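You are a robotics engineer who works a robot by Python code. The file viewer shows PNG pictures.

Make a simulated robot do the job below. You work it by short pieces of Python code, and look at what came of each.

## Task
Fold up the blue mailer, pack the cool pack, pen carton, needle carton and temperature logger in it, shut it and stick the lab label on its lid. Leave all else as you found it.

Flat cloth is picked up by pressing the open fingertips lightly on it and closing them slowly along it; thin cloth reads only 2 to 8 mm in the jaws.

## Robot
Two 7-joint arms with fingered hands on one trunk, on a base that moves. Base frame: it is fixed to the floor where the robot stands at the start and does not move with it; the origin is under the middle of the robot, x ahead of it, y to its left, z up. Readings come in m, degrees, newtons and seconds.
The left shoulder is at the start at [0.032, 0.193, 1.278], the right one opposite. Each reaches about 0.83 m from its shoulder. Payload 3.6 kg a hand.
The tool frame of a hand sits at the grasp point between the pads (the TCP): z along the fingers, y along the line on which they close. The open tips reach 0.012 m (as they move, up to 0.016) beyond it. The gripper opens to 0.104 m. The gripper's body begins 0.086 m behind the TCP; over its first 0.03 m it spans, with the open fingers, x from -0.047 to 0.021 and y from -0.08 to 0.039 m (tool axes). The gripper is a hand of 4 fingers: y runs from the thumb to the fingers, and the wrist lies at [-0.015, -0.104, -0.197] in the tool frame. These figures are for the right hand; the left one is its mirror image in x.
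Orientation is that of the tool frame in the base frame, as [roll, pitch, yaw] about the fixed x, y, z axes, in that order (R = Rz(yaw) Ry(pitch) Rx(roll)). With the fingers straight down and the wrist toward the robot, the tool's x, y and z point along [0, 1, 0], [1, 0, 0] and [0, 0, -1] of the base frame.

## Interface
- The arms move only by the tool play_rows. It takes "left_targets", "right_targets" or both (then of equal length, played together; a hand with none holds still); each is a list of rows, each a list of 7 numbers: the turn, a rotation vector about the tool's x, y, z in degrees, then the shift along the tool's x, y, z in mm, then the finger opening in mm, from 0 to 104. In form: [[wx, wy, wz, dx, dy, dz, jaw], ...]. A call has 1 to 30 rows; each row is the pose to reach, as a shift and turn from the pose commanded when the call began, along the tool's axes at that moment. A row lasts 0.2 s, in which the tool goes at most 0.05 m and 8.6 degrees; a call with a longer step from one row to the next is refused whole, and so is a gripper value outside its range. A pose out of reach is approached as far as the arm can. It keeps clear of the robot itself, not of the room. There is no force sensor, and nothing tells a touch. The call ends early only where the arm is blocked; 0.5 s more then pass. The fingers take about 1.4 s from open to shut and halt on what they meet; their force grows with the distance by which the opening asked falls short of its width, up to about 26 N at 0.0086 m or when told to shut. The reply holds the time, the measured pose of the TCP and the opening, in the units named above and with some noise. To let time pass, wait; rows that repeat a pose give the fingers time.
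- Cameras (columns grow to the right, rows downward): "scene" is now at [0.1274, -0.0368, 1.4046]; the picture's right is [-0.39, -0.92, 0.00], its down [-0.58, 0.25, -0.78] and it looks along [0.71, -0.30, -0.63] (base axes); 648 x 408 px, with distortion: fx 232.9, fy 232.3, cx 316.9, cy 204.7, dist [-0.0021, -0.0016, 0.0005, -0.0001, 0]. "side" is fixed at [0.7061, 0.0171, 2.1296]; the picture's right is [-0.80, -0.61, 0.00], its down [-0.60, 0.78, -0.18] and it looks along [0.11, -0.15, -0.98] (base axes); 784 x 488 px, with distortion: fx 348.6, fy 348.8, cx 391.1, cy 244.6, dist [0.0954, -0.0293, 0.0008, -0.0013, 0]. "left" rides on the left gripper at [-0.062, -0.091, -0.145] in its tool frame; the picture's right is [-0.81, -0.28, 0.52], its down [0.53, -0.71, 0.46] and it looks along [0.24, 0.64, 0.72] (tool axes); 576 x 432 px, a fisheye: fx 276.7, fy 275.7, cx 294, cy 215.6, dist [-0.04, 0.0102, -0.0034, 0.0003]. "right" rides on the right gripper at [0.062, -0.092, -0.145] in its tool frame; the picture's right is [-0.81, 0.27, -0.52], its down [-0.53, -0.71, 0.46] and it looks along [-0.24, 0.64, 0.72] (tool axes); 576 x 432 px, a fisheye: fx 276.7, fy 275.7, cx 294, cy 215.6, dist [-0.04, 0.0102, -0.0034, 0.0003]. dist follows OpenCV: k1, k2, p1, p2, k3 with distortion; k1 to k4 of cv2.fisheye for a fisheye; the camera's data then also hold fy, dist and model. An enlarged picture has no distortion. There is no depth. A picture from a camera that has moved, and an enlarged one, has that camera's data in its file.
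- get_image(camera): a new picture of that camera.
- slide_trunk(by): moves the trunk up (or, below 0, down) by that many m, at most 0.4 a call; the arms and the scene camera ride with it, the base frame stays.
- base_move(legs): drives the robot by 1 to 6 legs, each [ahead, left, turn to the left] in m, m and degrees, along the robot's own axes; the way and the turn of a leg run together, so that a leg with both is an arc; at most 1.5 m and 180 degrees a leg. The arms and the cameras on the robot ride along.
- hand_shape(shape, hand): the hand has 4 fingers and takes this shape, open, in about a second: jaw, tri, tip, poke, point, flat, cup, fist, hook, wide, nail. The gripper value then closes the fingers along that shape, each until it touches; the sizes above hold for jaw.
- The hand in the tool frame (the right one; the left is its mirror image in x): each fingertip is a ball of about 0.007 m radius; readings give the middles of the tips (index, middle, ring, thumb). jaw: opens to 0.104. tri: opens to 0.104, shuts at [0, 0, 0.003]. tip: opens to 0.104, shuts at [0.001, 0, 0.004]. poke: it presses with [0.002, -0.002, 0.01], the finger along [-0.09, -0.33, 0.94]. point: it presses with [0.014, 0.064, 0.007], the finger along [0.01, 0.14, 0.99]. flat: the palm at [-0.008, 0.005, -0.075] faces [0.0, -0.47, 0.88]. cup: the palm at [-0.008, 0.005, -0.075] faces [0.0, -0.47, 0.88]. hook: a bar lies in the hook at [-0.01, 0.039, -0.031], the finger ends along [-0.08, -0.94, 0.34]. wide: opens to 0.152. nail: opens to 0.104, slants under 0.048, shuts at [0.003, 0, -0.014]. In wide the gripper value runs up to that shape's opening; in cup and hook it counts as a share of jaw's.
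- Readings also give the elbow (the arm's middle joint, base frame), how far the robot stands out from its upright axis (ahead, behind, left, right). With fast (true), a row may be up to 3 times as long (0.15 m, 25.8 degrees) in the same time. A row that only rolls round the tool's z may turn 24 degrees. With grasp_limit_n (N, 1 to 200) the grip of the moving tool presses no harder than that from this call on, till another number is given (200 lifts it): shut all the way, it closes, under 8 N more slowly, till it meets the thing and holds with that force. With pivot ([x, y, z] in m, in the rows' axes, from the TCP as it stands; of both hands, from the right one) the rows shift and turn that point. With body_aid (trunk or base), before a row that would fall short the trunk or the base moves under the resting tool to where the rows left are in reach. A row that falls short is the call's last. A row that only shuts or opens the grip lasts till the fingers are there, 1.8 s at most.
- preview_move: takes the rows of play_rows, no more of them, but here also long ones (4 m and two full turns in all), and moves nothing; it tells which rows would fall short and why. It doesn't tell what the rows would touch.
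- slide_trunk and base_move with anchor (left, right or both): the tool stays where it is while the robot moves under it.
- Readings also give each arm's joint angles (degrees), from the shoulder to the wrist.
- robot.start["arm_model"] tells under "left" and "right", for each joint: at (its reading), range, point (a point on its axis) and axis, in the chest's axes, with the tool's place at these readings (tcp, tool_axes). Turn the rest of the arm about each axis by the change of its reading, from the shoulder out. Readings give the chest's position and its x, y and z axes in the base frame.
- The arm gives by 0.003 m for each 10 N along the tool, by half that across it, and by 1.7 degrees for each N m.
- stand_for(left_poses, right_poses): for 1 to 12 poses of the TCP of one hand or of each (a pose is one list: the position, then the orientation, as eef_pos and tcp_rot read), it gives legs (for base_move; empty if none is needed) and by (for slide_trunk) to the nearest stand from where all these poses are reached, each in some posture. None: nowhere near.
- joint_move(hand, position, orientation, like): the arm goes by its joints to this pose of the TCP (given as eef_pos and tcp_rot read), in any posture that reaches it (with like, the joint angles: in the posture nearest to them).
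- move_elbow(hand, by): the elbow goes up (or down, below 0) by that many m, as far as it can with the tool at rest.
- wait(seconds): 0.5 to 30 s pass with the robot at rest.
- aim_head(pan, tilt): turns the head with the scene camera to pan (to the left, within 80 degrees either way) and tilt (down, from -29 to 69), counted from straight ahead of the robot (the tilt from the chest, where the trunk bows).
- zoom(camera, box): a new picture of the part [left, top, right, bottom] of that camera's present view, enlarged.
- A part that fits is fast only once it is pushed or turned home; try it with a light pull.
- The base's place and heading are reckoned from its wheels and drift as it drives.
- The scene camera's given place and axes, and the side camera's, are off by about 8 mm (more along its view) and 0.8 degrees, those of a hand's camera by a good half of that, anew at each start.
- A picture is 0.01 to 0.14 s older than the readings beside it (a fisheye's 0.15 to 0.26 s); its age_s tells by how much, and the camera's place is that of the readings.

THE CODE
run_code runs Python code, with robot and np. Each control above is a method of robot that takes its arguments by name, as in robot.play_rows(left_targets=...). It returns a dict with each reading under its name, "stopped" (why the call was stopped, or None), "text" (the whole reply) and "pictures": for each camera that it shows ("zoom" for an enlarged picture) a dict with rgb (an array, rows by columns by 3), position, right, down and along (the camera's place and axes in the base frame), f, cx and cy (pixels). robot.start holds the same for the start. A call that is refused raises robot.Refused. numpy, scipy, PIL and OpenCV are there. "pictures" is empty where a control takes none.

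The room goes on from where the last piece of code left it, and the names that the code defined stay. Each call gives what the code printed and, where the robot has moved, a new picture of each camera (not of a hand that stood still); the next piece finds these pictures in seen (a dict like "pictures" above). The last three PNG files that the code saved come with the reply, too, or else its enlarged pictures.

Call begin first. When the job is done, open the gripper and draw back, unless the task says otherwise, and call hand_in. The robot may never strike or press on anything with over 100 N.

Request:
begin()

```text
The code runs in /workdir/runs/start0.
time_s: 0.0
left_eef_pos: [0.5813, 0.0318, 1.0669]
left_tcp_rot: [-179.9, 0.0, 90.1]
left_finger_gap: 0.1035
left_shape: jaw
left_fingertips: [[-0.0061, 0.0576, 0.0034], [0.0101, 0.0586, 0.004], [0.0275, 0.0608, -0.0004], [0.0001, -0.0592, 0.0019]]
left_joint angles: [81.7, 18.8, -58.6, 89.5, 34.5, -90.6, 53.7]
left_elbow: [0.3174, 0.2686, 1.1699]
right_eef_pos: [0.3932, -0.3112, 1.0926]
right_tcp_rot: [180.0, 0.0, 90.0]
right_finger_gap: 0.1037
right_shape: jaw
right_fingertips: [[0.0063, 0.0588, 0.0031], [-0.0112, 0.0587, 0.0039], [-0.028, 0.0592, 0.0008], [-0.0006, -0.0592, 0.002]]
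right_joint angles: [14.0, 90.3, 3.6, 133.8, 64.7, -65.7, 49.5]
right_elbow: [0.062, -0.5038, 1.2817]
trunk travel left (down, up): [-0.5, 0.036]
robot x, y, heading: [-0.0013, -0.0009, -0.1]
stands out: [0.657, 0.26, 0.344, 0.571]
chest position: [0.0136, -0.0004, 1.2826]
chest axes: [[0.9651, 0.0, -0.262], [0.0, 1.0, 0.0], [0.262, 0.0, 0.9651]]
head pan, tilt: [-23.1, 39.0]
at 0 s; pictures: scene, right, left, side
```

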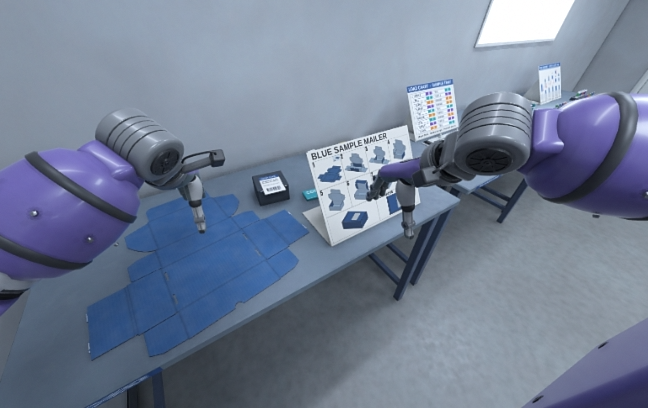

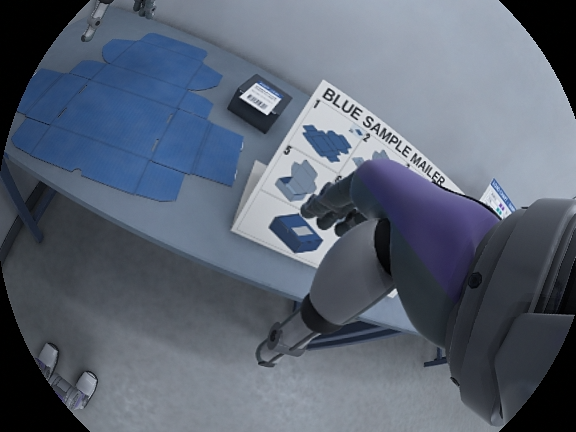

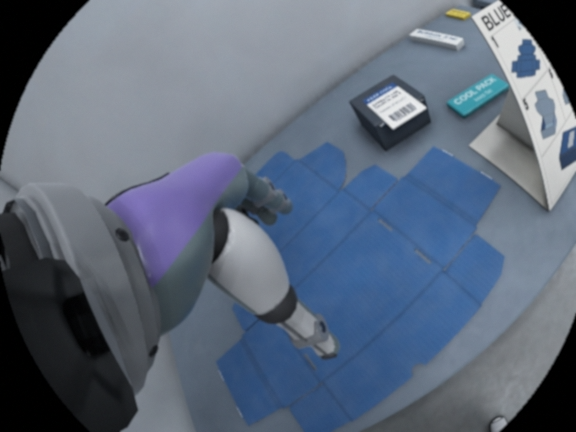

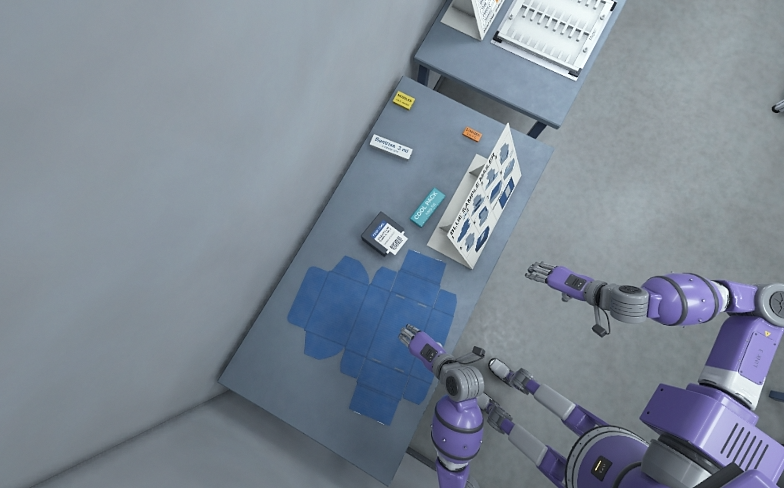

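```python
from PIL import Image
import json
def save(p,name):
    Image.fromarray(p['rgb']).save(name)
r=robot.zoom(camera='scene',box=[295,120,425,250]); save(r['pictures']['zoom'],'a.png'); print(r['pictures']['zoom']['rgb'].shape)
r=robot.zoom(camera='side',box=[270,235,470,435]); save(r['pictures']['zoom'],'b.png')
r=robot.zoom(camera='right',box=[225,70,465,300]); save(r['pictures']['zoom'],'c.png')
print(r['text'])
print({k:v for k,v in r['pictures']['zoom'].items() if k!='rgb'})
print(robot.start.keys())
print(robot.start['arm_model'])
```

```text
(411, 648, 3)
1.85 times; it has an f, cx and cy of its own
{'position': array([ 0.3012, -0.2508,  1.2383]), 'right': array([ 0.2751, -0.8101,  0.5178]), 'down': array([-0.7132, -0.5332, -0.4551]), 'along': array([ 0.6447, -0.244 , -0.7244]), 'f': 513.0, 'cx': 147.1, 'cy': 374.8, 'age_s': 0.173}
dict_keys(['stopped', 'text', 'time_s', 'left_eef_pos', 'left_tcp_rot', 'left_finger_gap', 'left_shape', 'left_fingertips', 'left_joint angles', 'left_elbow', 'right_eef_pos', 'right_tcp_rot', 'right_finger_gap', 'right_shape', 'right_fingertips', 'right_joint angles', 'right_elbow', 'trunk travel left (down, up)', 'robot x, y, heading', 'stands out', 'chest position', 'chest axes', 'head pan, tilt', 'pictures', 'arm_model'])
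{'left': {'at': [81.69, 18.75, -58.64, 89.47, 34.48, -90.56, 53.67], 'range': [[-66.0, 170.0], [-23.0, 147.0], [-147.0, 147.0], [2.0, 144.0], [-164.0, 164.0], [-115.0, 115.0], [-172.0, 172.0]], 'point': [[0.02, 0.1246, 0.0], [0.02, 0.1926, 0.0], [0.1077, 0.2227, -0.0128], [0.3224, 0.2693, -0.0288], [0.3824, 0.2047, 0.0107], [0.452, 0.0469, 0.1036], [0.4955, 0.0469, 0.0698]], 'axis': [[0.0, -1.0, 0.0], [0.1445, 0.0, 0.9895], [-0.937, -0.3215, 0.1368], [0.0422, -0.4928, -0.8691], [-0.3555, 0.8056, -0.474], [-0.4938, -0.5924, -0.6366], [-0.7901, -0.0001, 0.613]], 'slides': [False, False, False, False, False, False, False], 'tcp': [0.6045, 0.0319, -0.0594], 'tool_axes': [[0.0, 1.0, 0.0001], [0.965, 0.0, 0.2621], [0.2621, 0.0001, -0.965]]}, 'right': {'at': [14.05, 90.28, 3.6, 133.84, 64.65, -65.71, 49.53], 'range': [[-66.0, 170.0], [-23.0, 147.0], [-147.0, 147.0], [2.0, 144.0], [-164.0, 164.0], [-115.0, 115.0], [-172.0, 172.0]], 'point': [[0.02, -0.1246, 0.0], [0.02, -0.1926, 0.0], [0.0199, -0.2862, 0.0004], [0.0474, -0.5046, 0.0103], [0.1301, -0.4618, 0.0364], [0.2648, -0.3261, 0.0786], [0.3083, -0.3261, 0.0448]], 'axis': [[0.0, -1.0, 0.0], [-0.9701, 0.0, -0.2427], [-0.0012, -1.0, 0.0047], [-0.3031, 0.0049, 0.9529], [0.6881, 0.6929, 0.2153], [0.466, -0.6495, 0.6008], [0.79, -0.0003, -0.6131]], 'slides': [False, False, False, False, False, False, False], 'tcp': [0.4173, -0.3111, -0.0844], 'tool_axes': [[0.0006, 1.0, 0.0003], [0.9651, -0.0007, 0.2619], [0.2619, 0.0001, -0.9651]]}}
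at 0 s; pictures: a.png, b.png, c.png
```

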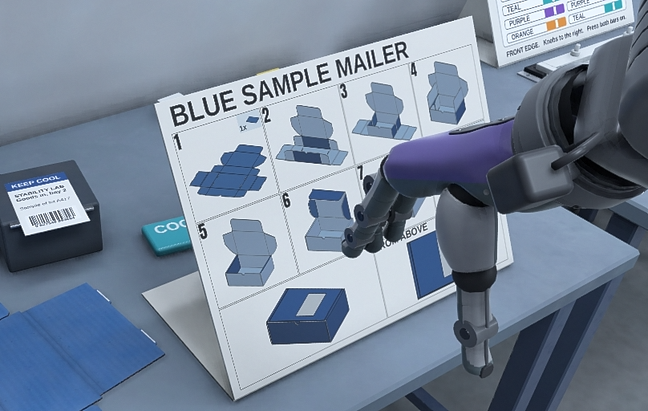

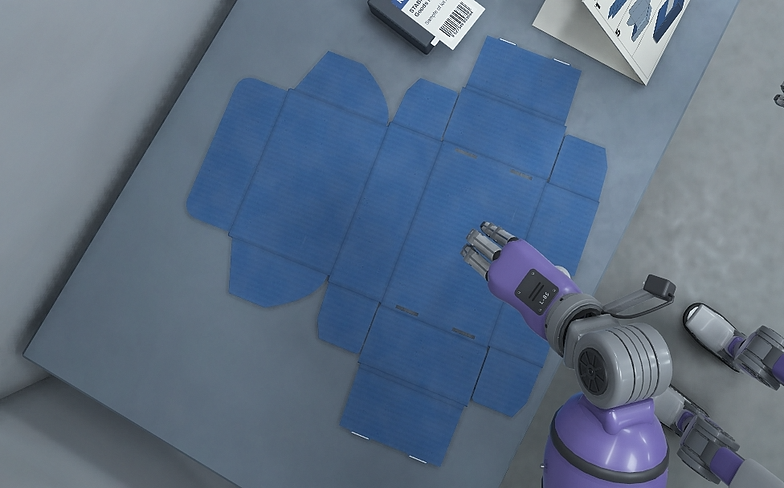

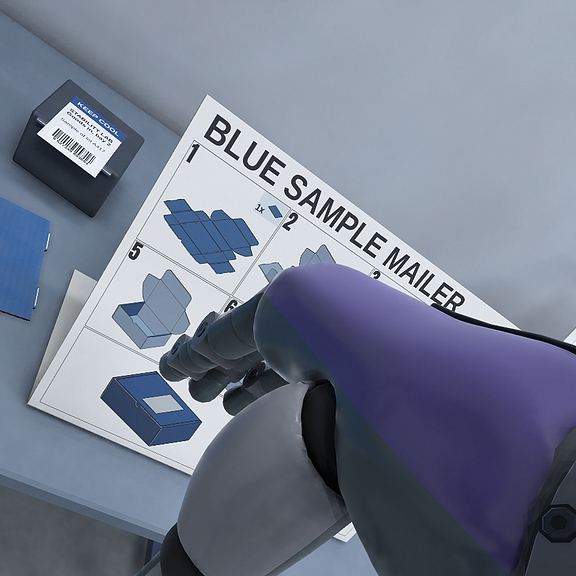

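```python
from scipy.spatial.transform import Rotation as Rot, Slerp
import cv2, time
S={'last':robot.start}
def RR(rpy): return Rot.from_euler('xyz',rpy,degrees=True).as_matrix()
def rpy(R): return Rot.from_matrix(R).as_euler('xyz',degrees=True)
CMD={h:[np.array(robot.start[h+'_eef_pos']),RR(robot.start[h+'_tcp_rot']),104.0] for h in('left','right')}
def upd(r):
    S['last']=r
    return r
def meas(h):
    r=S['last']; return np.array(r[h+'_eef_pos']),RR(r[h+'_tcp_rot'])
def sync(h):
    p,R=meas(h); CMD[h][0]=p; CMD[h][1]=R
def st(r=None):
    r=r or S['last']
    print('t',r['time_s'],'stopped',r['stopped'])
    for h in('left','right'):
        print(' ',h,r[h+'_eef_pos'],r[h+'_tcp_rot'],'gap',r[h+'_finger_gap'],r[h+'_shape'],'q',r[h+'_joint angles'],'elb',r[h+'_elbow'])
print(robot.start['pictures'].keys())
for k,v in robot.start['pictures'].items(): print(k,{a:b for a,b in v.items() if a!='rgb'})
r=upd(robot.play_rows(right_targets=[[0,0,0,-15*i,-20*i,0,104] for i in range(1,7)]))
print(r['text'])
r=robot.zoom(camera='scene',box=[300,120,420,250]); save(r['pictures']['zoom'],'a.png')
r=robot.zoom(camera='scene',box=[305,140,375,205]); save(r['pictures']['zoom'],'b.png')
r=robot.zoom(camera='scene',box=[350,130,420,195]); save(r['pictures']['zoom'],'c.png')
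```

```text
dict_keys(['scene', 'right', 'left', 'side'])
scene {'position': array([ 0.1274, -0.0368,  1.4046]), 'right': array([-0.3918, -0.9201,  0.    ]), 'down': array([-0.579 ,  0.2465, -0.7772]), 'along': array([ 0.715 , -0.3045, -0.6293]), 'f': 232.9, 'cx': 316.9, 'cy': 204.7, 'fy': 232.3, 'dist': array([-0.0021, -0.0016,  0.0005, -0.0001,  0.    ]), 'model': 'radial', 'age_s': 0.027}
right {'position': array([ 0.3012, -0.2508,  1.2383]), 'right': array([ 0.2751, -0.8101,  0.5178]), 'down': array([-0.7132, -0.5332, -0.4551]), 'along': array([ 0.6447, -0.244 , -0.7244]), 'f': 276.7, 'cx': 294.0, 'cy': 215.6, 'fy': 275.7, 'dist': array([-0.04  ,  0.0102, -0.0034,  0.0003]), 'model': 'fisheye', 'age_s': 0.173}
left {'position': array([ 0.4887, -0.0312,  1.2114]), 'right': array([-0.2741, -0.8112, -0.5165]), 'down': array([-0.7133,  0.5318, -0.4566]), 'along': array([ 0.645 ,  0.2433, -0.7244]), 'f': 276.7, 'cx': 294.0, 'cy': 215.6, 'fy': 275.7, 'dist': array([-0.04  ,  0.0102, -0.0034,  0.0003]), 'model': 'fisheye', 'age_s': 0.22}
side {'position': array([0.7061, 0.0171, 2.1296]), 'right': array([-0.7952, -0.6064,  0.    ]), 'down': array([-0.5961,  0.7816, -0.1837]), 'along': array([ 0.1114, -0.1461, -0.983 ]), 'f': 348.6, 'cx': 391.1, 'cy': 244.6, 'fy': 348.8, 'dist': array([ 0.0954, -0.0293,  0.0008, -0.0013,  0.    ]), 'model': 'radial', 'age_s': 0.031}
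time_s: 1.9
left_eef_pos: [0.5815, 0.0319, 1.0668]
left_tcp_rot: [-179.9, 0.0, 90.1]
left_finger_gap: 0.1035
left_shape: jaw
left_fingertips: [[-0.0061, 0.0576, 0.0034], [0.0101, 0.0586, 0.004], [0.0275, 0.0608, -0.0004], [0.0001, -0.0592, 0.0019]]
left_joint angles: [81.9, 18.8, -58.5, 89.7, 34.5, -90.8, 53.7]
left_elbow: [0.3172, 0.2702, 1.1698]
right_eef_pos: [0.2727, -0.4004, 1.0928]
right_tcp_rot: [-180.0, 0.1, 90.3]
right_finger_gap: 0.1036
right_shape: jaw
right_fingertips: [[0.0063, 0.0588, 0.0031], [-0.0112, 0.0587, 0.0039], [-0.028, 0.0592, 0.0008], [-0.0006, -0.0592, 0.002]]
right_joint angles: [-12.7, 46.6, 61.3, 139.8, 71.6, -96.3, 9.4]
right_elbow: [-0.0494, -0.4358, 1.097]
right joints allow a turn about the tool's z of: [10.0, -210.0]
trunk travel left (down, up): [-0.5, 0.036]
robot x, y, heading: [-0.0013, -0.0009, -0.1]
stands out: [0.657, 0.26, 0.344, 0.508]
chest position: [0.0143, -0.0008, 1.2818]
chest axes: [[0.9641, 0.0, -0.2655], [0.0, 1.0, 0.0], [0.2655, 0.0, 0.9641]]
head pan, tilt: [-23.1, 39.0]
at 2 s; pictures: scene, right, side, a.png, b.png, c.png
```

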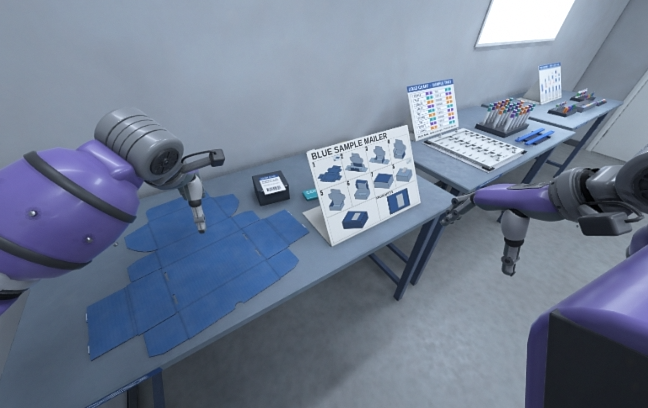

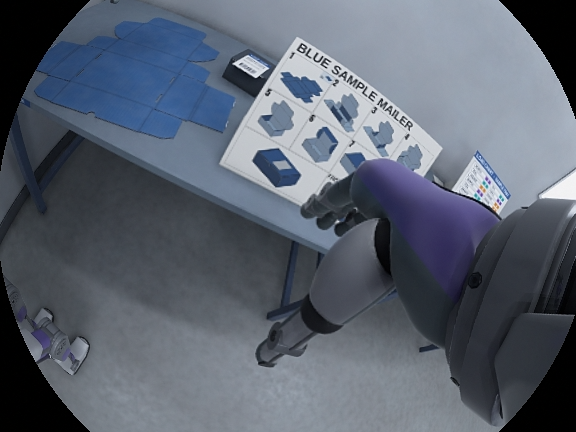

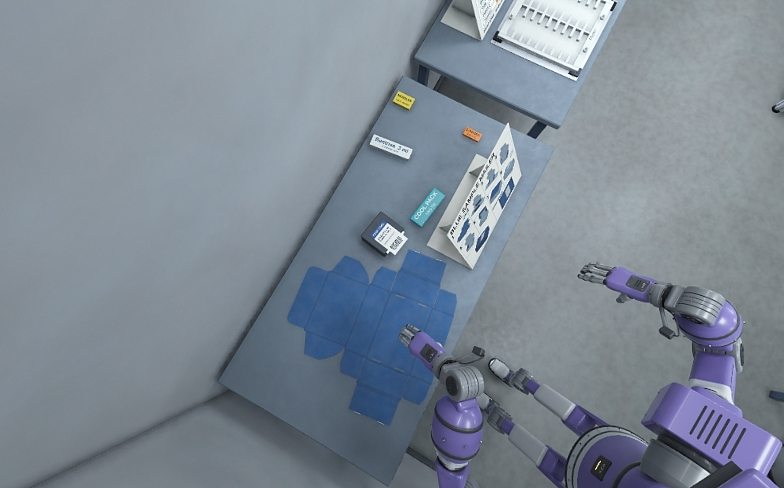

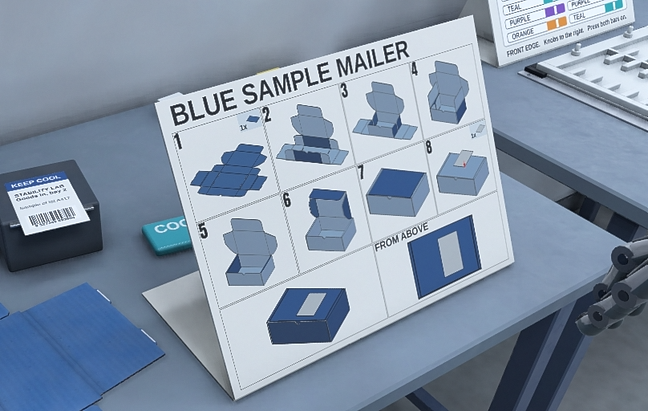

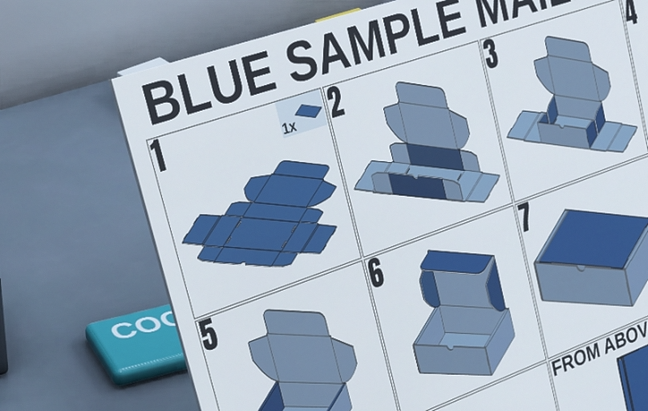

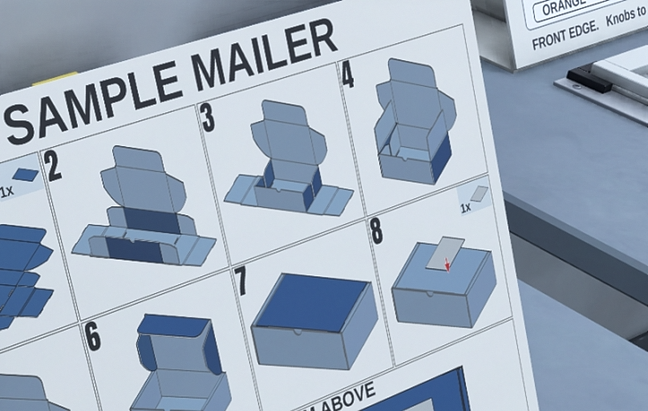

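```python
r=robot.zoom(camera='right',box=[250,60,360,170]); save(r['pictures']['zoom'],'a.png')
r=robot.zoom(camera='right',box=[320,80,430,190]); save(r['pictures']['zoom'],'b.png')
r=robot.zoom(camera='side',box=[350,75,560,275]); save(r['pictures']['zoom'],'c.png')
```

```text
at 2 s; pictures: a.png, b.png, c.png
```

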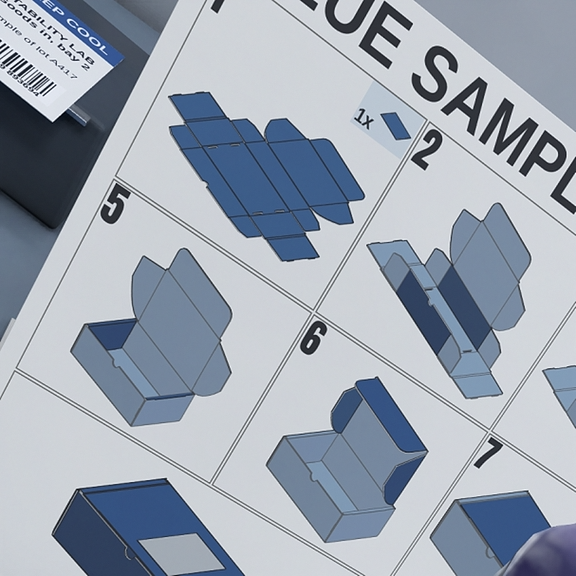

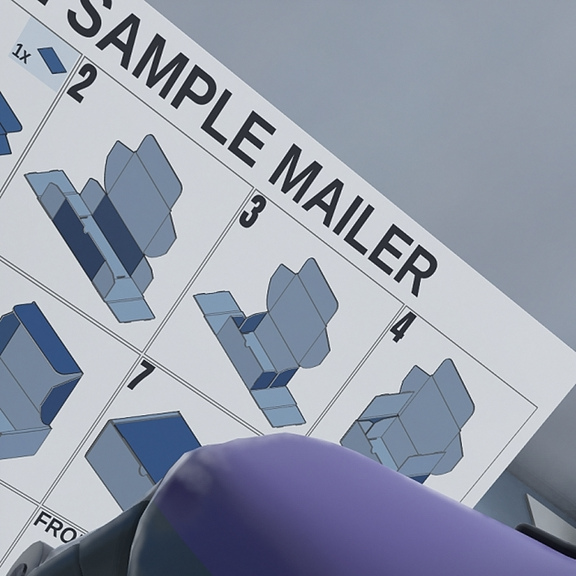

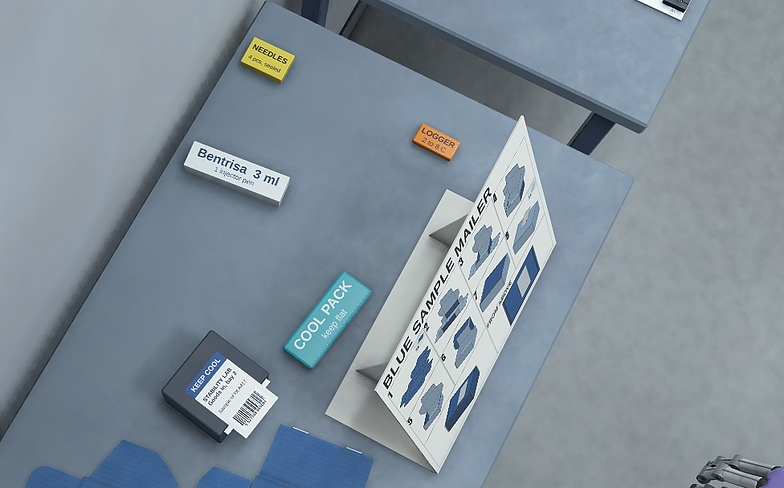

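```python
r=robot.zoom(camera='side',box=[350,200,470,320]); save(r['pictures']['zoom'],'a.png')
r=robot.zoom(camera='scene',box=[325,180,425,245]); save(r['pictures']['zoom'],'b.png')
r=robot.zoom(camera='scene',box=[70,175,320,370]); save(r['pictures']['zoom'],'c.png')
```

```text
at 2 s; pictures: a.png, b.png, c.png
```

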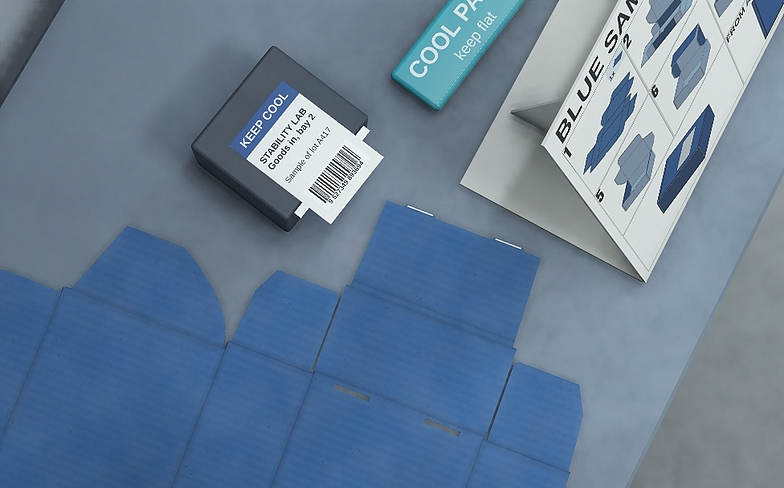

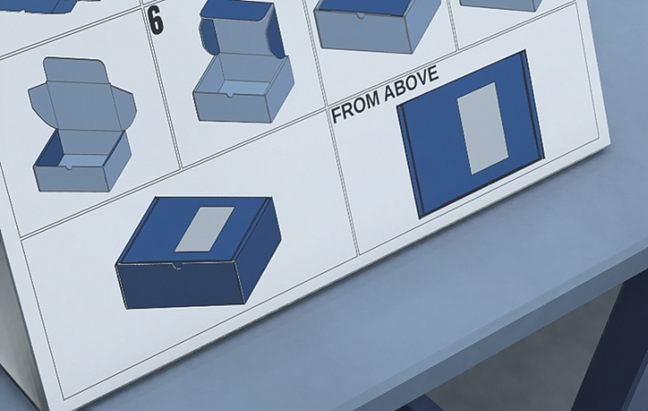

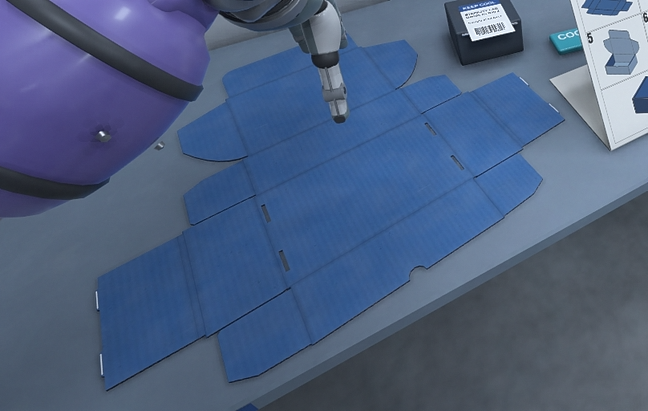

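```python
def camR(p):
    return np.array([p['right'],p['down'],p['along']]).T
def Kof(p): return np.array([[p['f'],0,p['cx']],[0,p.get('fy',p['f']),p['cy']],[0,0,1.]])
def ray(p,u,v):
    pt=np.array([[[u,v]]],float); m=p.get('model')
    if m=='fisheye': x=cv2.fisheye.undistortPoints(pt,Kof(p),np.array(p['dist']))[0,0]
    elif m=='radial': x=cv2.undistortPoints(pt,Kof(p),np.array(p['dist']))[0,0]
    else: x=[(u-p['cx'])/p['f'],(v-p['cy'])/p.get('fy',p['f'])]
    d=camR(p)@np.array([x[0],x[1],1.]); return np.array(p['position']),d/np.linalg.norm(d)
def onz(p,u,v,z):
    o,d=ray(p,u,v); return o+d*(z-o[2])/d[2]
def proj(p,P):
    P=np.atleast_2d(np.array(P,float)); X=(P-p['position'])@camR(p); m=p.get('model')
    if m=='fisheye':
        rr=np.hypot(X[:,0],X[:,1]); th=np.arctan2(rr,X[:,2]); k=p['dist']
        thd=th*(1+k[0]*th**2+k[1]*th**4+k[2]*th**6+k[3]*th**8); s=thd/np.maximum(rr,1e-9)
        x=X[:,0]*s;y=X[:,1]*s
    else:
        x=X[:,0]/X[:,2];y=X[:,1]/X[:,2]
        if m=='radial':
            k1,k2,p1,p2,k3=p['dist']; r2=x*x+y*y; g=1+k1*r2+k2*r2**2+k3*r2**3
            x,y=x*g+2*p1*x*y+p2*(r2+2*x*x), y*g+p1*(r2+2*y*y)+2*p2*x*y
    return np.stack([x*p['f']+p['cx'],y*p.get('fy',p['f'])+p['cy']],1)
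def tri(obs):
    A=np.zeros((3,3));b=np.zeros(3);rs=[]
    for p,u,v in obs:
        o,d=ray(p,u,v);M=np.eye(3)-np.outer(d,d);A+=M;b+=M@o;rs.append((o,M))
    P=np.linalg.solve(A,b); return P,[round(float(np.linalg.norm(M@(P-o))),4) for o,M in rs]
np.set_printoptions(precision=4,suppress=True,linewidth=160)
zs=robot.zoom(camera='side',box=[270,235,470,435])['pictures']['zoom']
zc=robot.zoom(camera='scene',box=[70,175,320,370])['pictures']['zoom']
pairs=[((440,465),(106,390)),((340,427),(98,277)),((486,37),(514,72)),((581,70),(565,120)),((406,310),(266,212)),((463,333),(283,260)),((465,153),(431,129)),((521,175),(457,162))]
for a,b in pairs: print(tri([(zs,*a),(zc,*b)]))
```

```text
(array([0.4776, 0.3264, 0.8384]), [0.0088, 0.0088])
(array([0.6189, 0.369 , 0.843 ]), [0.0072, 0.0072])
(array([ 0.7895, -0.1932,  0.8411]), [0.0041, 0.0041])
(array([ 0.6478, -0.2378,  0.8353]), [0.0064, 0.0064])
(array([0.6421, 0.1926, 0.8405]), [0.0079, 0.0079])
(array([0.559 , 0.1688, 0.8399]), [0.0081, 0.0081])
(array([ 0.7102, -0.0345,  0.8382]), [0.0067, 0.0067])
(array([ 0.6264, -0.0585,  0.84  ]), [0.0068, 0.0068])
at 2 s; pictures: 016_zoom.png, 017_zoom.png
```

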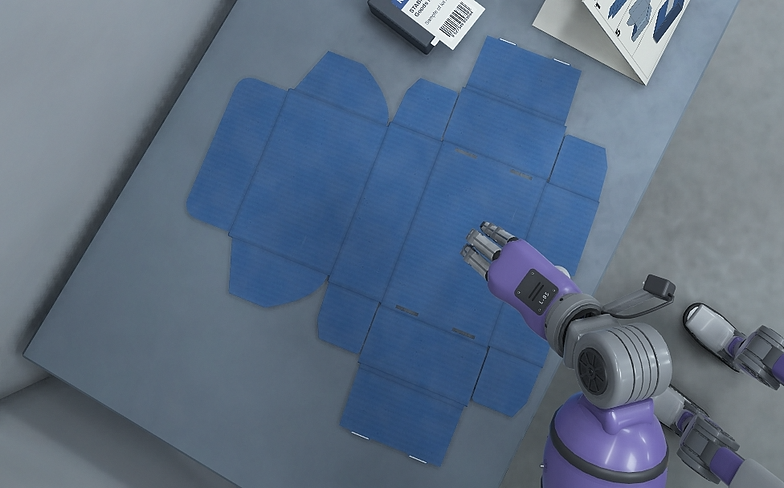

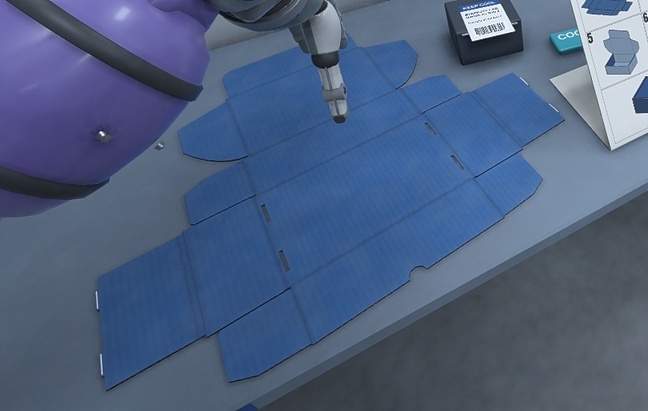

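```python
from PIL import ImageDraw
def ortho(p,z,xr,yr,res=0.001,grid=0.05,T=None):
    # image: up=+x, left=+y (in frame T: 4x4 to base)
    xs=np.arange(xr[1],xr[0],-res); ys=np.arange(yr[1],yr[0],-res)
    X,Y=np.meshgrid(xs,ys,indexing='ij'); P=np.stack([X.ravel(),Y.ravel(),np.full(X.size,z)],1)
    if T is not None: P=P@T[:3,:3].T+T[:3,3]
    uv=proj(p,P).astype(np.float32)
    im=cv2.remap(p['rgb'],uv[:,0].reshape(X.shape),uv[:,1].reshape(X.shape),cv2.INTER_CUBIC)
    I=Image.fromarray(im); d=ImageDraw.Draw(I,'RGBA')
    if grid:
        for x in np.arange(np.ceil(xr[0]/grid)*grid,xr[1],grid):
            v=(xr[1]-x)/res; d.line([(0,v),(I.width,v)],fill=(255,255,0,50)); d.text((2,v-10),'%.2f'%x,fill=(255,255,0,255))
        for y in np.arange(np.ceil(yr[0]/grid)*grid,yr[1],grid):
            u=(yr[1]-y)/res; d.line([(u,0),(u,I.height)],fill=(255,255,0,50)); d.text((u+1,2),'%.2f'%y,fill=(255,255,0,255))
    return I
sd=robot.get_image(camera='side')['pictures']['side']
ortho(sd,0.84,(0.2,1.4),(-1.0,0.7),0.0015,0.1).save('a.png')
ortho(zs,0.84,(0.4,1.1),(-0.35,0.5),0.0008,0.05).save('b.png')
```

```text
at 2 s; pictures: a.png, b.png
```

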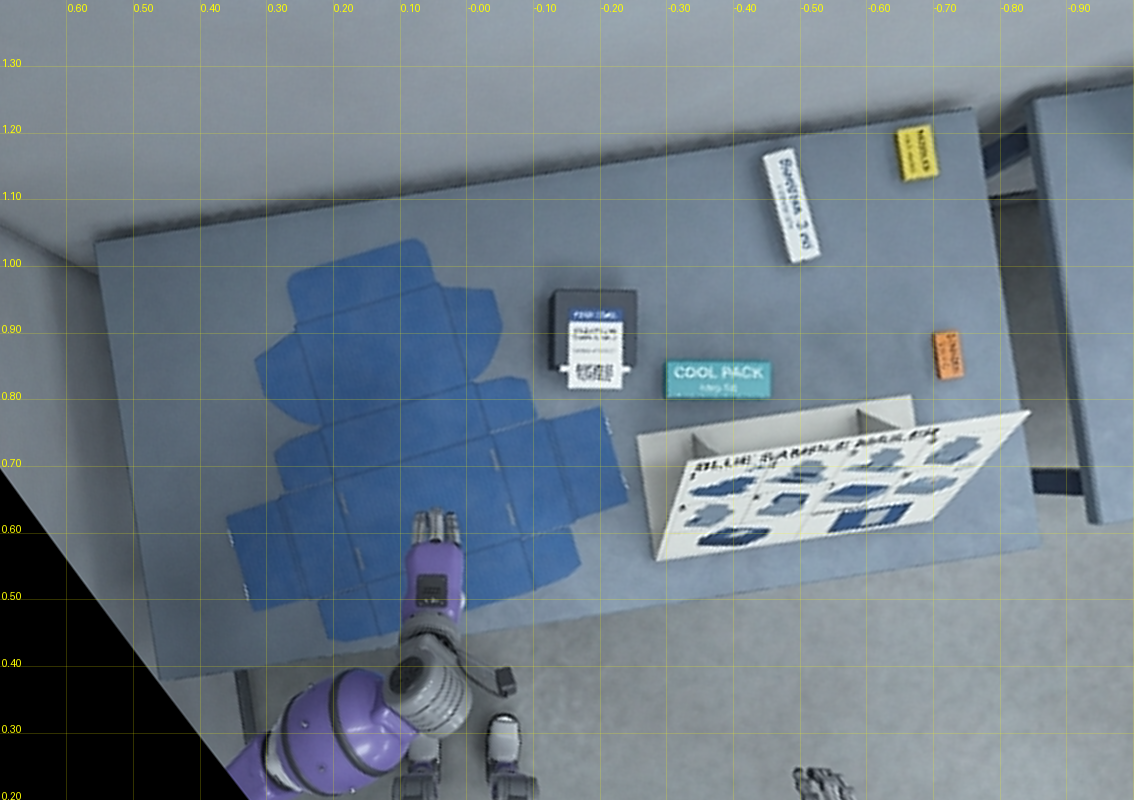

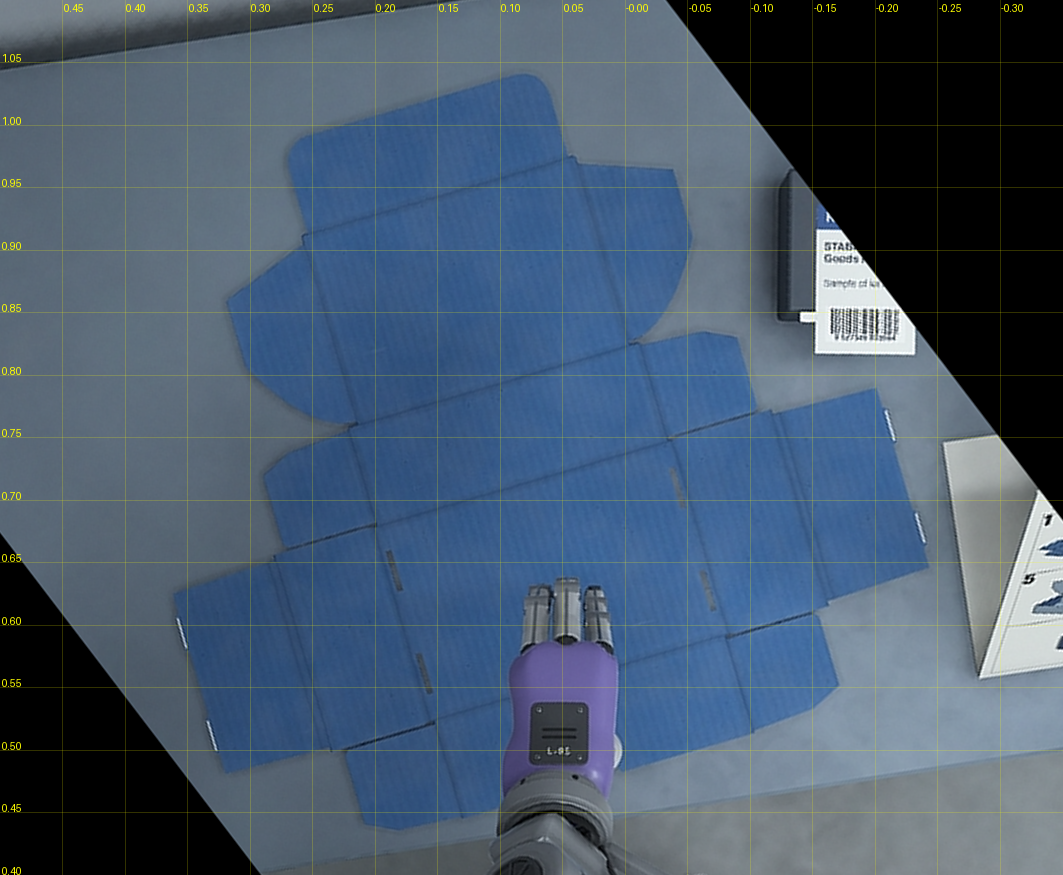

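```python
def Rz(a): return Rot.from_euler('z',a,degrees=True).as_matrix()
def Ry(a): return Rot.from_euler('y',a,degrees=True).as_matrix()
def Rx(a): return Rot.from_euler('x',a,degrees=True).as_matrix()
RD=np.array([[0,1,0],[1,0,0],[0,0,-1.]]).T
def ang(Ra,Rb): return np.degrees(np.linalg.norm(Rot.from_matrix(Ra.T@Rb).as_rotvec()))
def row(h,p,R,j):
    p0,R0,_=CMD[h]
    return [float(v) for v in list(np.degrees(Rot.from_matrix(R0.T@R).as_rotvec()))+list(R0.T@(p-p0)*1000)+[j]]
def interp(a,b,n):
    out=[]; rv=Rot.from_matrix(a[1].T@b[1]).as_rotvec()
    for i in range(1,n+1):
        t=i/n; out.append((a[0]+(b[0]-a[0])*t,a[1]@Rot.from_rotvec(rv*t).as_matrix(),a[2]+(b[2]-a[2])*t))
    return out
def nst(a,b,step,astep): return max(1,int(np.ceil(max(np.linalg.norm(b[0]-a[0])/step,ang(a[1],b[1])/astep)-1e-6)))
def fill(prev,w):
    w=list(w)+[None]*(3-len(w))
    return (np.array(prev[0] if w[0] is None else w[0],float),prev[1] if w[1] is None else w[1],prev[2] if w[2] is None else w[2])
def go(left=None,right=None,step=0.03,astep=7,quiet=False,**kw):
    """left/right: lists of waypoints (p,R,jaw) in base frame; same length if both"""
    W={h:w for h,w in(('left',left),('right',right)) if w is not None}
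    seq={h:[] for h in W}; cur={h:tuple(CMD[h]) for h in W}
    for i in range(len(next(iter(W.values())))):
        nx={h:fill(cur[h],W[h][i]) for h in W}
        n=max(nst(cur[h],nx[h],step,astep) for h in W)
        for h in W: seq[h]+=interp(cur[h],nx[h],n)
        cur=nx
    N=len(next(iter(seq.values())))
    for s in range(0,N,30):
        a={h+'_targets':[row(h,*q) for q in seq[h][s:s+30]] for h in W}
        r=upd(robot.play_rows(**a,**kw))
        for h in W: CMD[h]=list(seq[h][s:s+30][-1])
        if r['stopped']:
            print('STOPPED',r['stopped']); print(r['text'][:900])
            for h in W: sync(h)
            return False
    if not quiet:
        for h in W:
            p,R=meas(h); print(h,'err mm',(p-CMD[h][0])*1000,'deg %.1f'%ang(R,CMD[h][1]),'gap',S['last'][h+'_finger_gap'],'q',S['last'][h+'_joint angles'])
    return True
def shape(h,s):
    r=upd(robot.hand_shape(shape=s,hand=h)); CMD[h][2]=152.0 if s=='wide' else 104.0
    if r['stopped']: print(r['stopped'])
    return r
def tips(h,world=True):
    p,R=meas(h); t=np.array(S['last'][h+'_fingertips']); return t@R.T+p if world else t
def zoomat(cam,P,half,name=None,pic=None):
    pic=pic or robot.get_image(camera=cam)['pictures'][cam]
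    u,v=proj(pic,P)[0]; H,W=pic['rgb'].shape[:2]
    hx=half*W/H if cam in('scene','side') else half
    u=min(max(u,hx),W-hx); v=min(max(v,half),H-half)
    z=robot.zoom(camera=cam,box=[int(u-hx),int(v-half),int(u+hx),int(v+half)])['pictures']['zoom']
    if name: save(z,name)
    return z
sync('left');sync('right')
# put the right hand where the head sees it side-on
go(right=[([0.36,-0.24,1.15],Rz(70)@RD,104)])
go(left=[([0.45,0.25,1.10],RD,104)])
upd(robot.aim_head(pan=-30,tilt=35))
st()
```

```text
right err mm [ 0.9 -2.7  0.1] deg 0.4 gap 0.1036 q [-3.6, 105.5, 24.0, 120.4, 128.7, -56.7, -41.9]
left err mm [-0.5 -0.4 -0.1] deg 0.1 gap 0.1038 q [64.9, 64.5, -38.7, 126.6, 55.6, -86.9, 49.1]
t 7.6 stopped None
  left [0.4495, 0.2492, 1.1] [-179.9, 0.0, 90.1] gap 0.1038 jaw q [65.0, 64.4, -38.8, 126.7, 55.7, -87.1, 49.2] elb [0.1627, 0.4666, 1.1969]
  right [0.3616, -0.2421, 1.1494] [180.0, -0.2, 159.5] gap 0.1036 jaw q [-4.3, 105.8, 24.0, 120.3, 128.8, -56.2, -42.0] elb [0.0861, -0.4907, 1.3608]
at 8 s; pictures: scene, right, left, side
```

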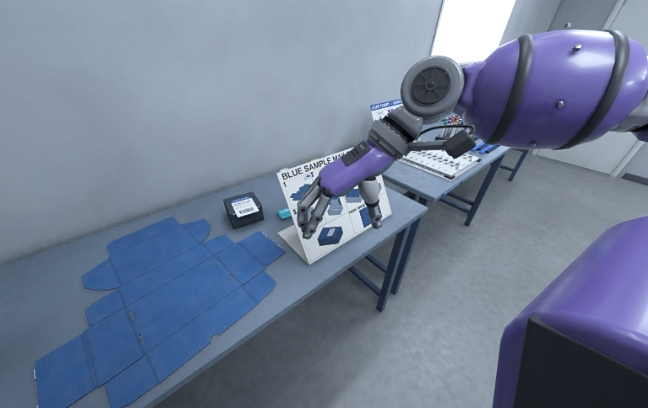

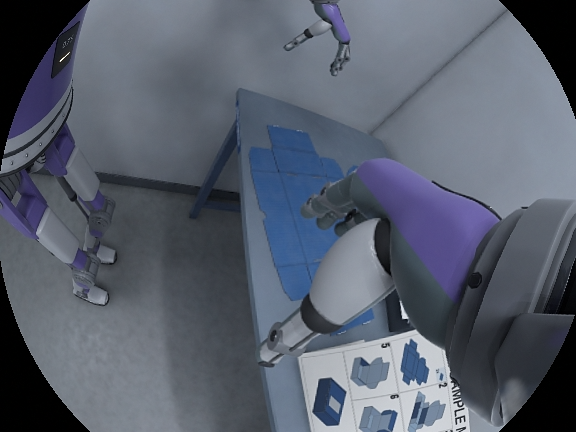

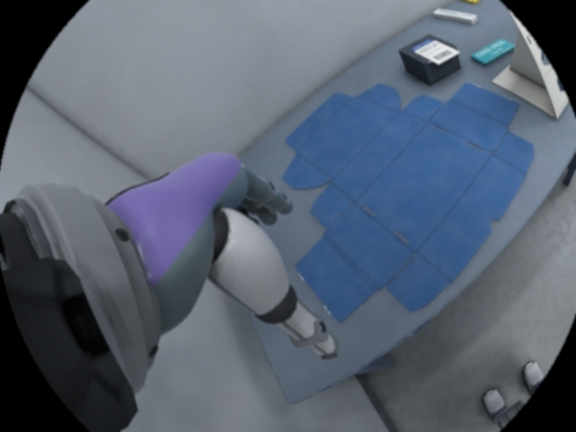

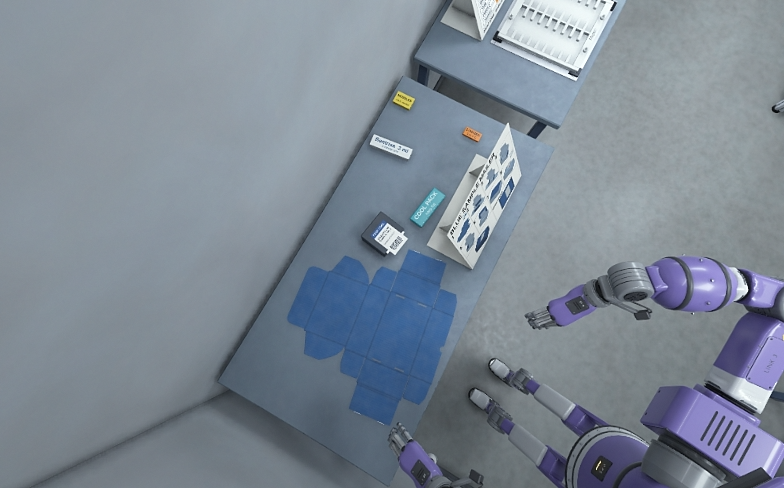

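```python
def planeview(p,O,ex,ey,xr,yr,res=0.0005,grid=0.02):
    xs=np.arange(xr[0],xr[1],res); ys=np.arange(yr[0],yr[1],res)
    X,Y=np.meshgrid(xs,ys); P=O+X.ravel()[:,None]*ex+Y.ravel()[:,None]*ey
    uv=proj(p,P).astype(np.float32)
    im=cv2.remap(p['rgb'],uv[:,0].reshape(X.shape),uv[:,1].reshape(X.shape),cv2.INTER_CUBIC)
    I=Image.fromarray(im); d=ImageDraw.Draw(I,'RGBA')
    if grid:
        for x in np.arange(np.ceil(xr[0]/grid)*grid,xr[1],grid):
            u=(x-xr[0])/res; d.line([(u,0),(u,I.height)],fill=(255,255,0,60)); d.text((u+1,2),'%d'%round(x*1000),fill=(255,255,0,255))
        for y in np.arange(np.ceil(yr[0]/grid)*grid,yr[1],grid):
            v=(y-yr[0])/res; d.line([(0,v),(I.width,v)],fill=(255,255,0,60)); d.text((2,v-10),'%d'%round(y*1000),fill=(255,255,0,255))
    return I
def mosaic(ims,nc,name):
    w=max(i.width for i in ims);h=max(i.height for i in ims);nr=(len(ims)+nc-1)//nc
    M=Image.new('RGB',(w*nc,h*nr))
    for k,i in enumerate(ims): M.paste(i,((k%nc)*w,(k//nc)*h))
    M.save(name)
# tool x along the line of sight
C=np.array(seen['scene']['position']); p=np.array([0.40,-0.22,1.22])
ex=(p+[0,0,0.04]-C); ex/=np.linalg.norm(ex); ex=-ex
ez=np.array([0,0,-1.]); ez-=ex*(ez@ex); ez/=np.linalg.norm(ez); R=np.array([ex,np.cross(ez,ex),ez]).T
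print(rpy(R))
go(right=[(p,R,104)])
ims=[];TIPS={}
def snap(tag):
    p,R=meas('right'); z=zoomat('scene',p-0.05*R[:,2],75)
    I=planeview(z,p,-R[:,1],R[:,2],(-0.13,0.11),(-0.16,0.04),0.0005); d=ImageDraw.Draw(I); d.text((30,20),tag,fill=(255,0,0))
    T=tips('right',False); TIPS[tag]=T; print(tag,(T*1000).round(1).tolist(),S['last']['right_finger_gap'])
    for t in T: u=(-t[1]+0.13)/0.0005; v=(t[2]+0.16)/0.0005; d.ellipse([u-2,v-2,u+2,v+2],outline=(255,0,0))
    ims.append(I)
snap('jaw104')
go(right=[(None,None,0)],quiet=True); snap('jaw0')
shape('right','nail'); snap('nail104')
go(right=[(None,None,45)],quiet=True); snap('nail45')
go(right=[(None,None,20)],quiet=True); snap('nail20')
go(right=[(None,None,0)],quiet=True); snap('nail0')
mosaic(ims,3,'a.png'); ims=[]
for s in('point','poke','flat','hook','wide','tip'):
    shape('right',s); snap(s)
mosaic(ims,3,'b.png')
```

```text
[180.     -25.029  148.0526]
right err mm [ 0.2 -2.1 -1.4] deg 0.4 gap 0.1036 q [-21.7, 119.6, 39.1, 96.3, 154.5, -68.6, -35.0]
jaw104 [[6.3, 58.8, 3.1], [-11.2, 58.7, 3.9], [-28.0, 59.2, 0.8], [-0.6, -59.2, 2.0]] 0.1036
jaw0 [[5.6, 3.8, 3.8], [-8.6, 1.6, 3.7], [-27.3, 3.7, -0.1], [-0.6, -1.4, 1.4]] 0.0001
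nail104 [[1.7, 52.4, 4.8], [-9.3, -4.9, -44.3], [-25.2, -7.6, -53.6], [-0.3, -51.0, 4.1]] 0.0958
nail45 [[1.4, 29.3, -14.4], [-9.2, -3.6, -47.2], [-24.5, -7.1, -54.7], [1.3, -29.4, -14.7]] 0.0443
nail20 [[3.4, 17.6, -14.4], [-9.2, -3.6, -47.2], [-25.2, -6.6, -55.8], [2.9, -18.0, -15.2]] 0.0202
nail0 [[3.9, 5.1, -13.6], [-9.2, -3.6, -47.2], [-24.1, -7.0, -55.2], [1.6, -7.3, -13.0]] 0.0
point [[13.6, 66.9, -1.7], [-9.5, -8.1, -55.7], [-25.2, -9.4, -56.4], [19.7, 34.3, -27.5]] 0.0
poke [[2.2, 7.4, 4.7], [-9.0, -2.9, -42.3], [-24.9, -6.9, -50.3], [10.5, 1.4, -38.6]] 0.0
flat [[10.5, 93.8, -21.8], [-11.6, 104.3, -18.2], [-32.9, 92.2, -17.9], [44.4, 53.8, -47.1]] 0.0
hook [[7.3, 34.9, -16.1], [-10.6, 41.4, -8.0], [-28.1, 35.3, -13.7], [49.0, 48.8, -42.8]] 0.0401
wide [[7.4, 81.2, -13.4], [-11.2, 77.9, -11.7], [-28.4, 79.2, -14.8], [7.9, -76.6, -8.6]] 0.1273
tip [[0.8, 60.5, 2.8], [-9.5, -2.0, -42.7], [-25.3, -6.6, -50.8], [1.2, -60.1, 0.7]] 0.0974
at 27 s; pictures: scene, right, side, a.png, b.png
```

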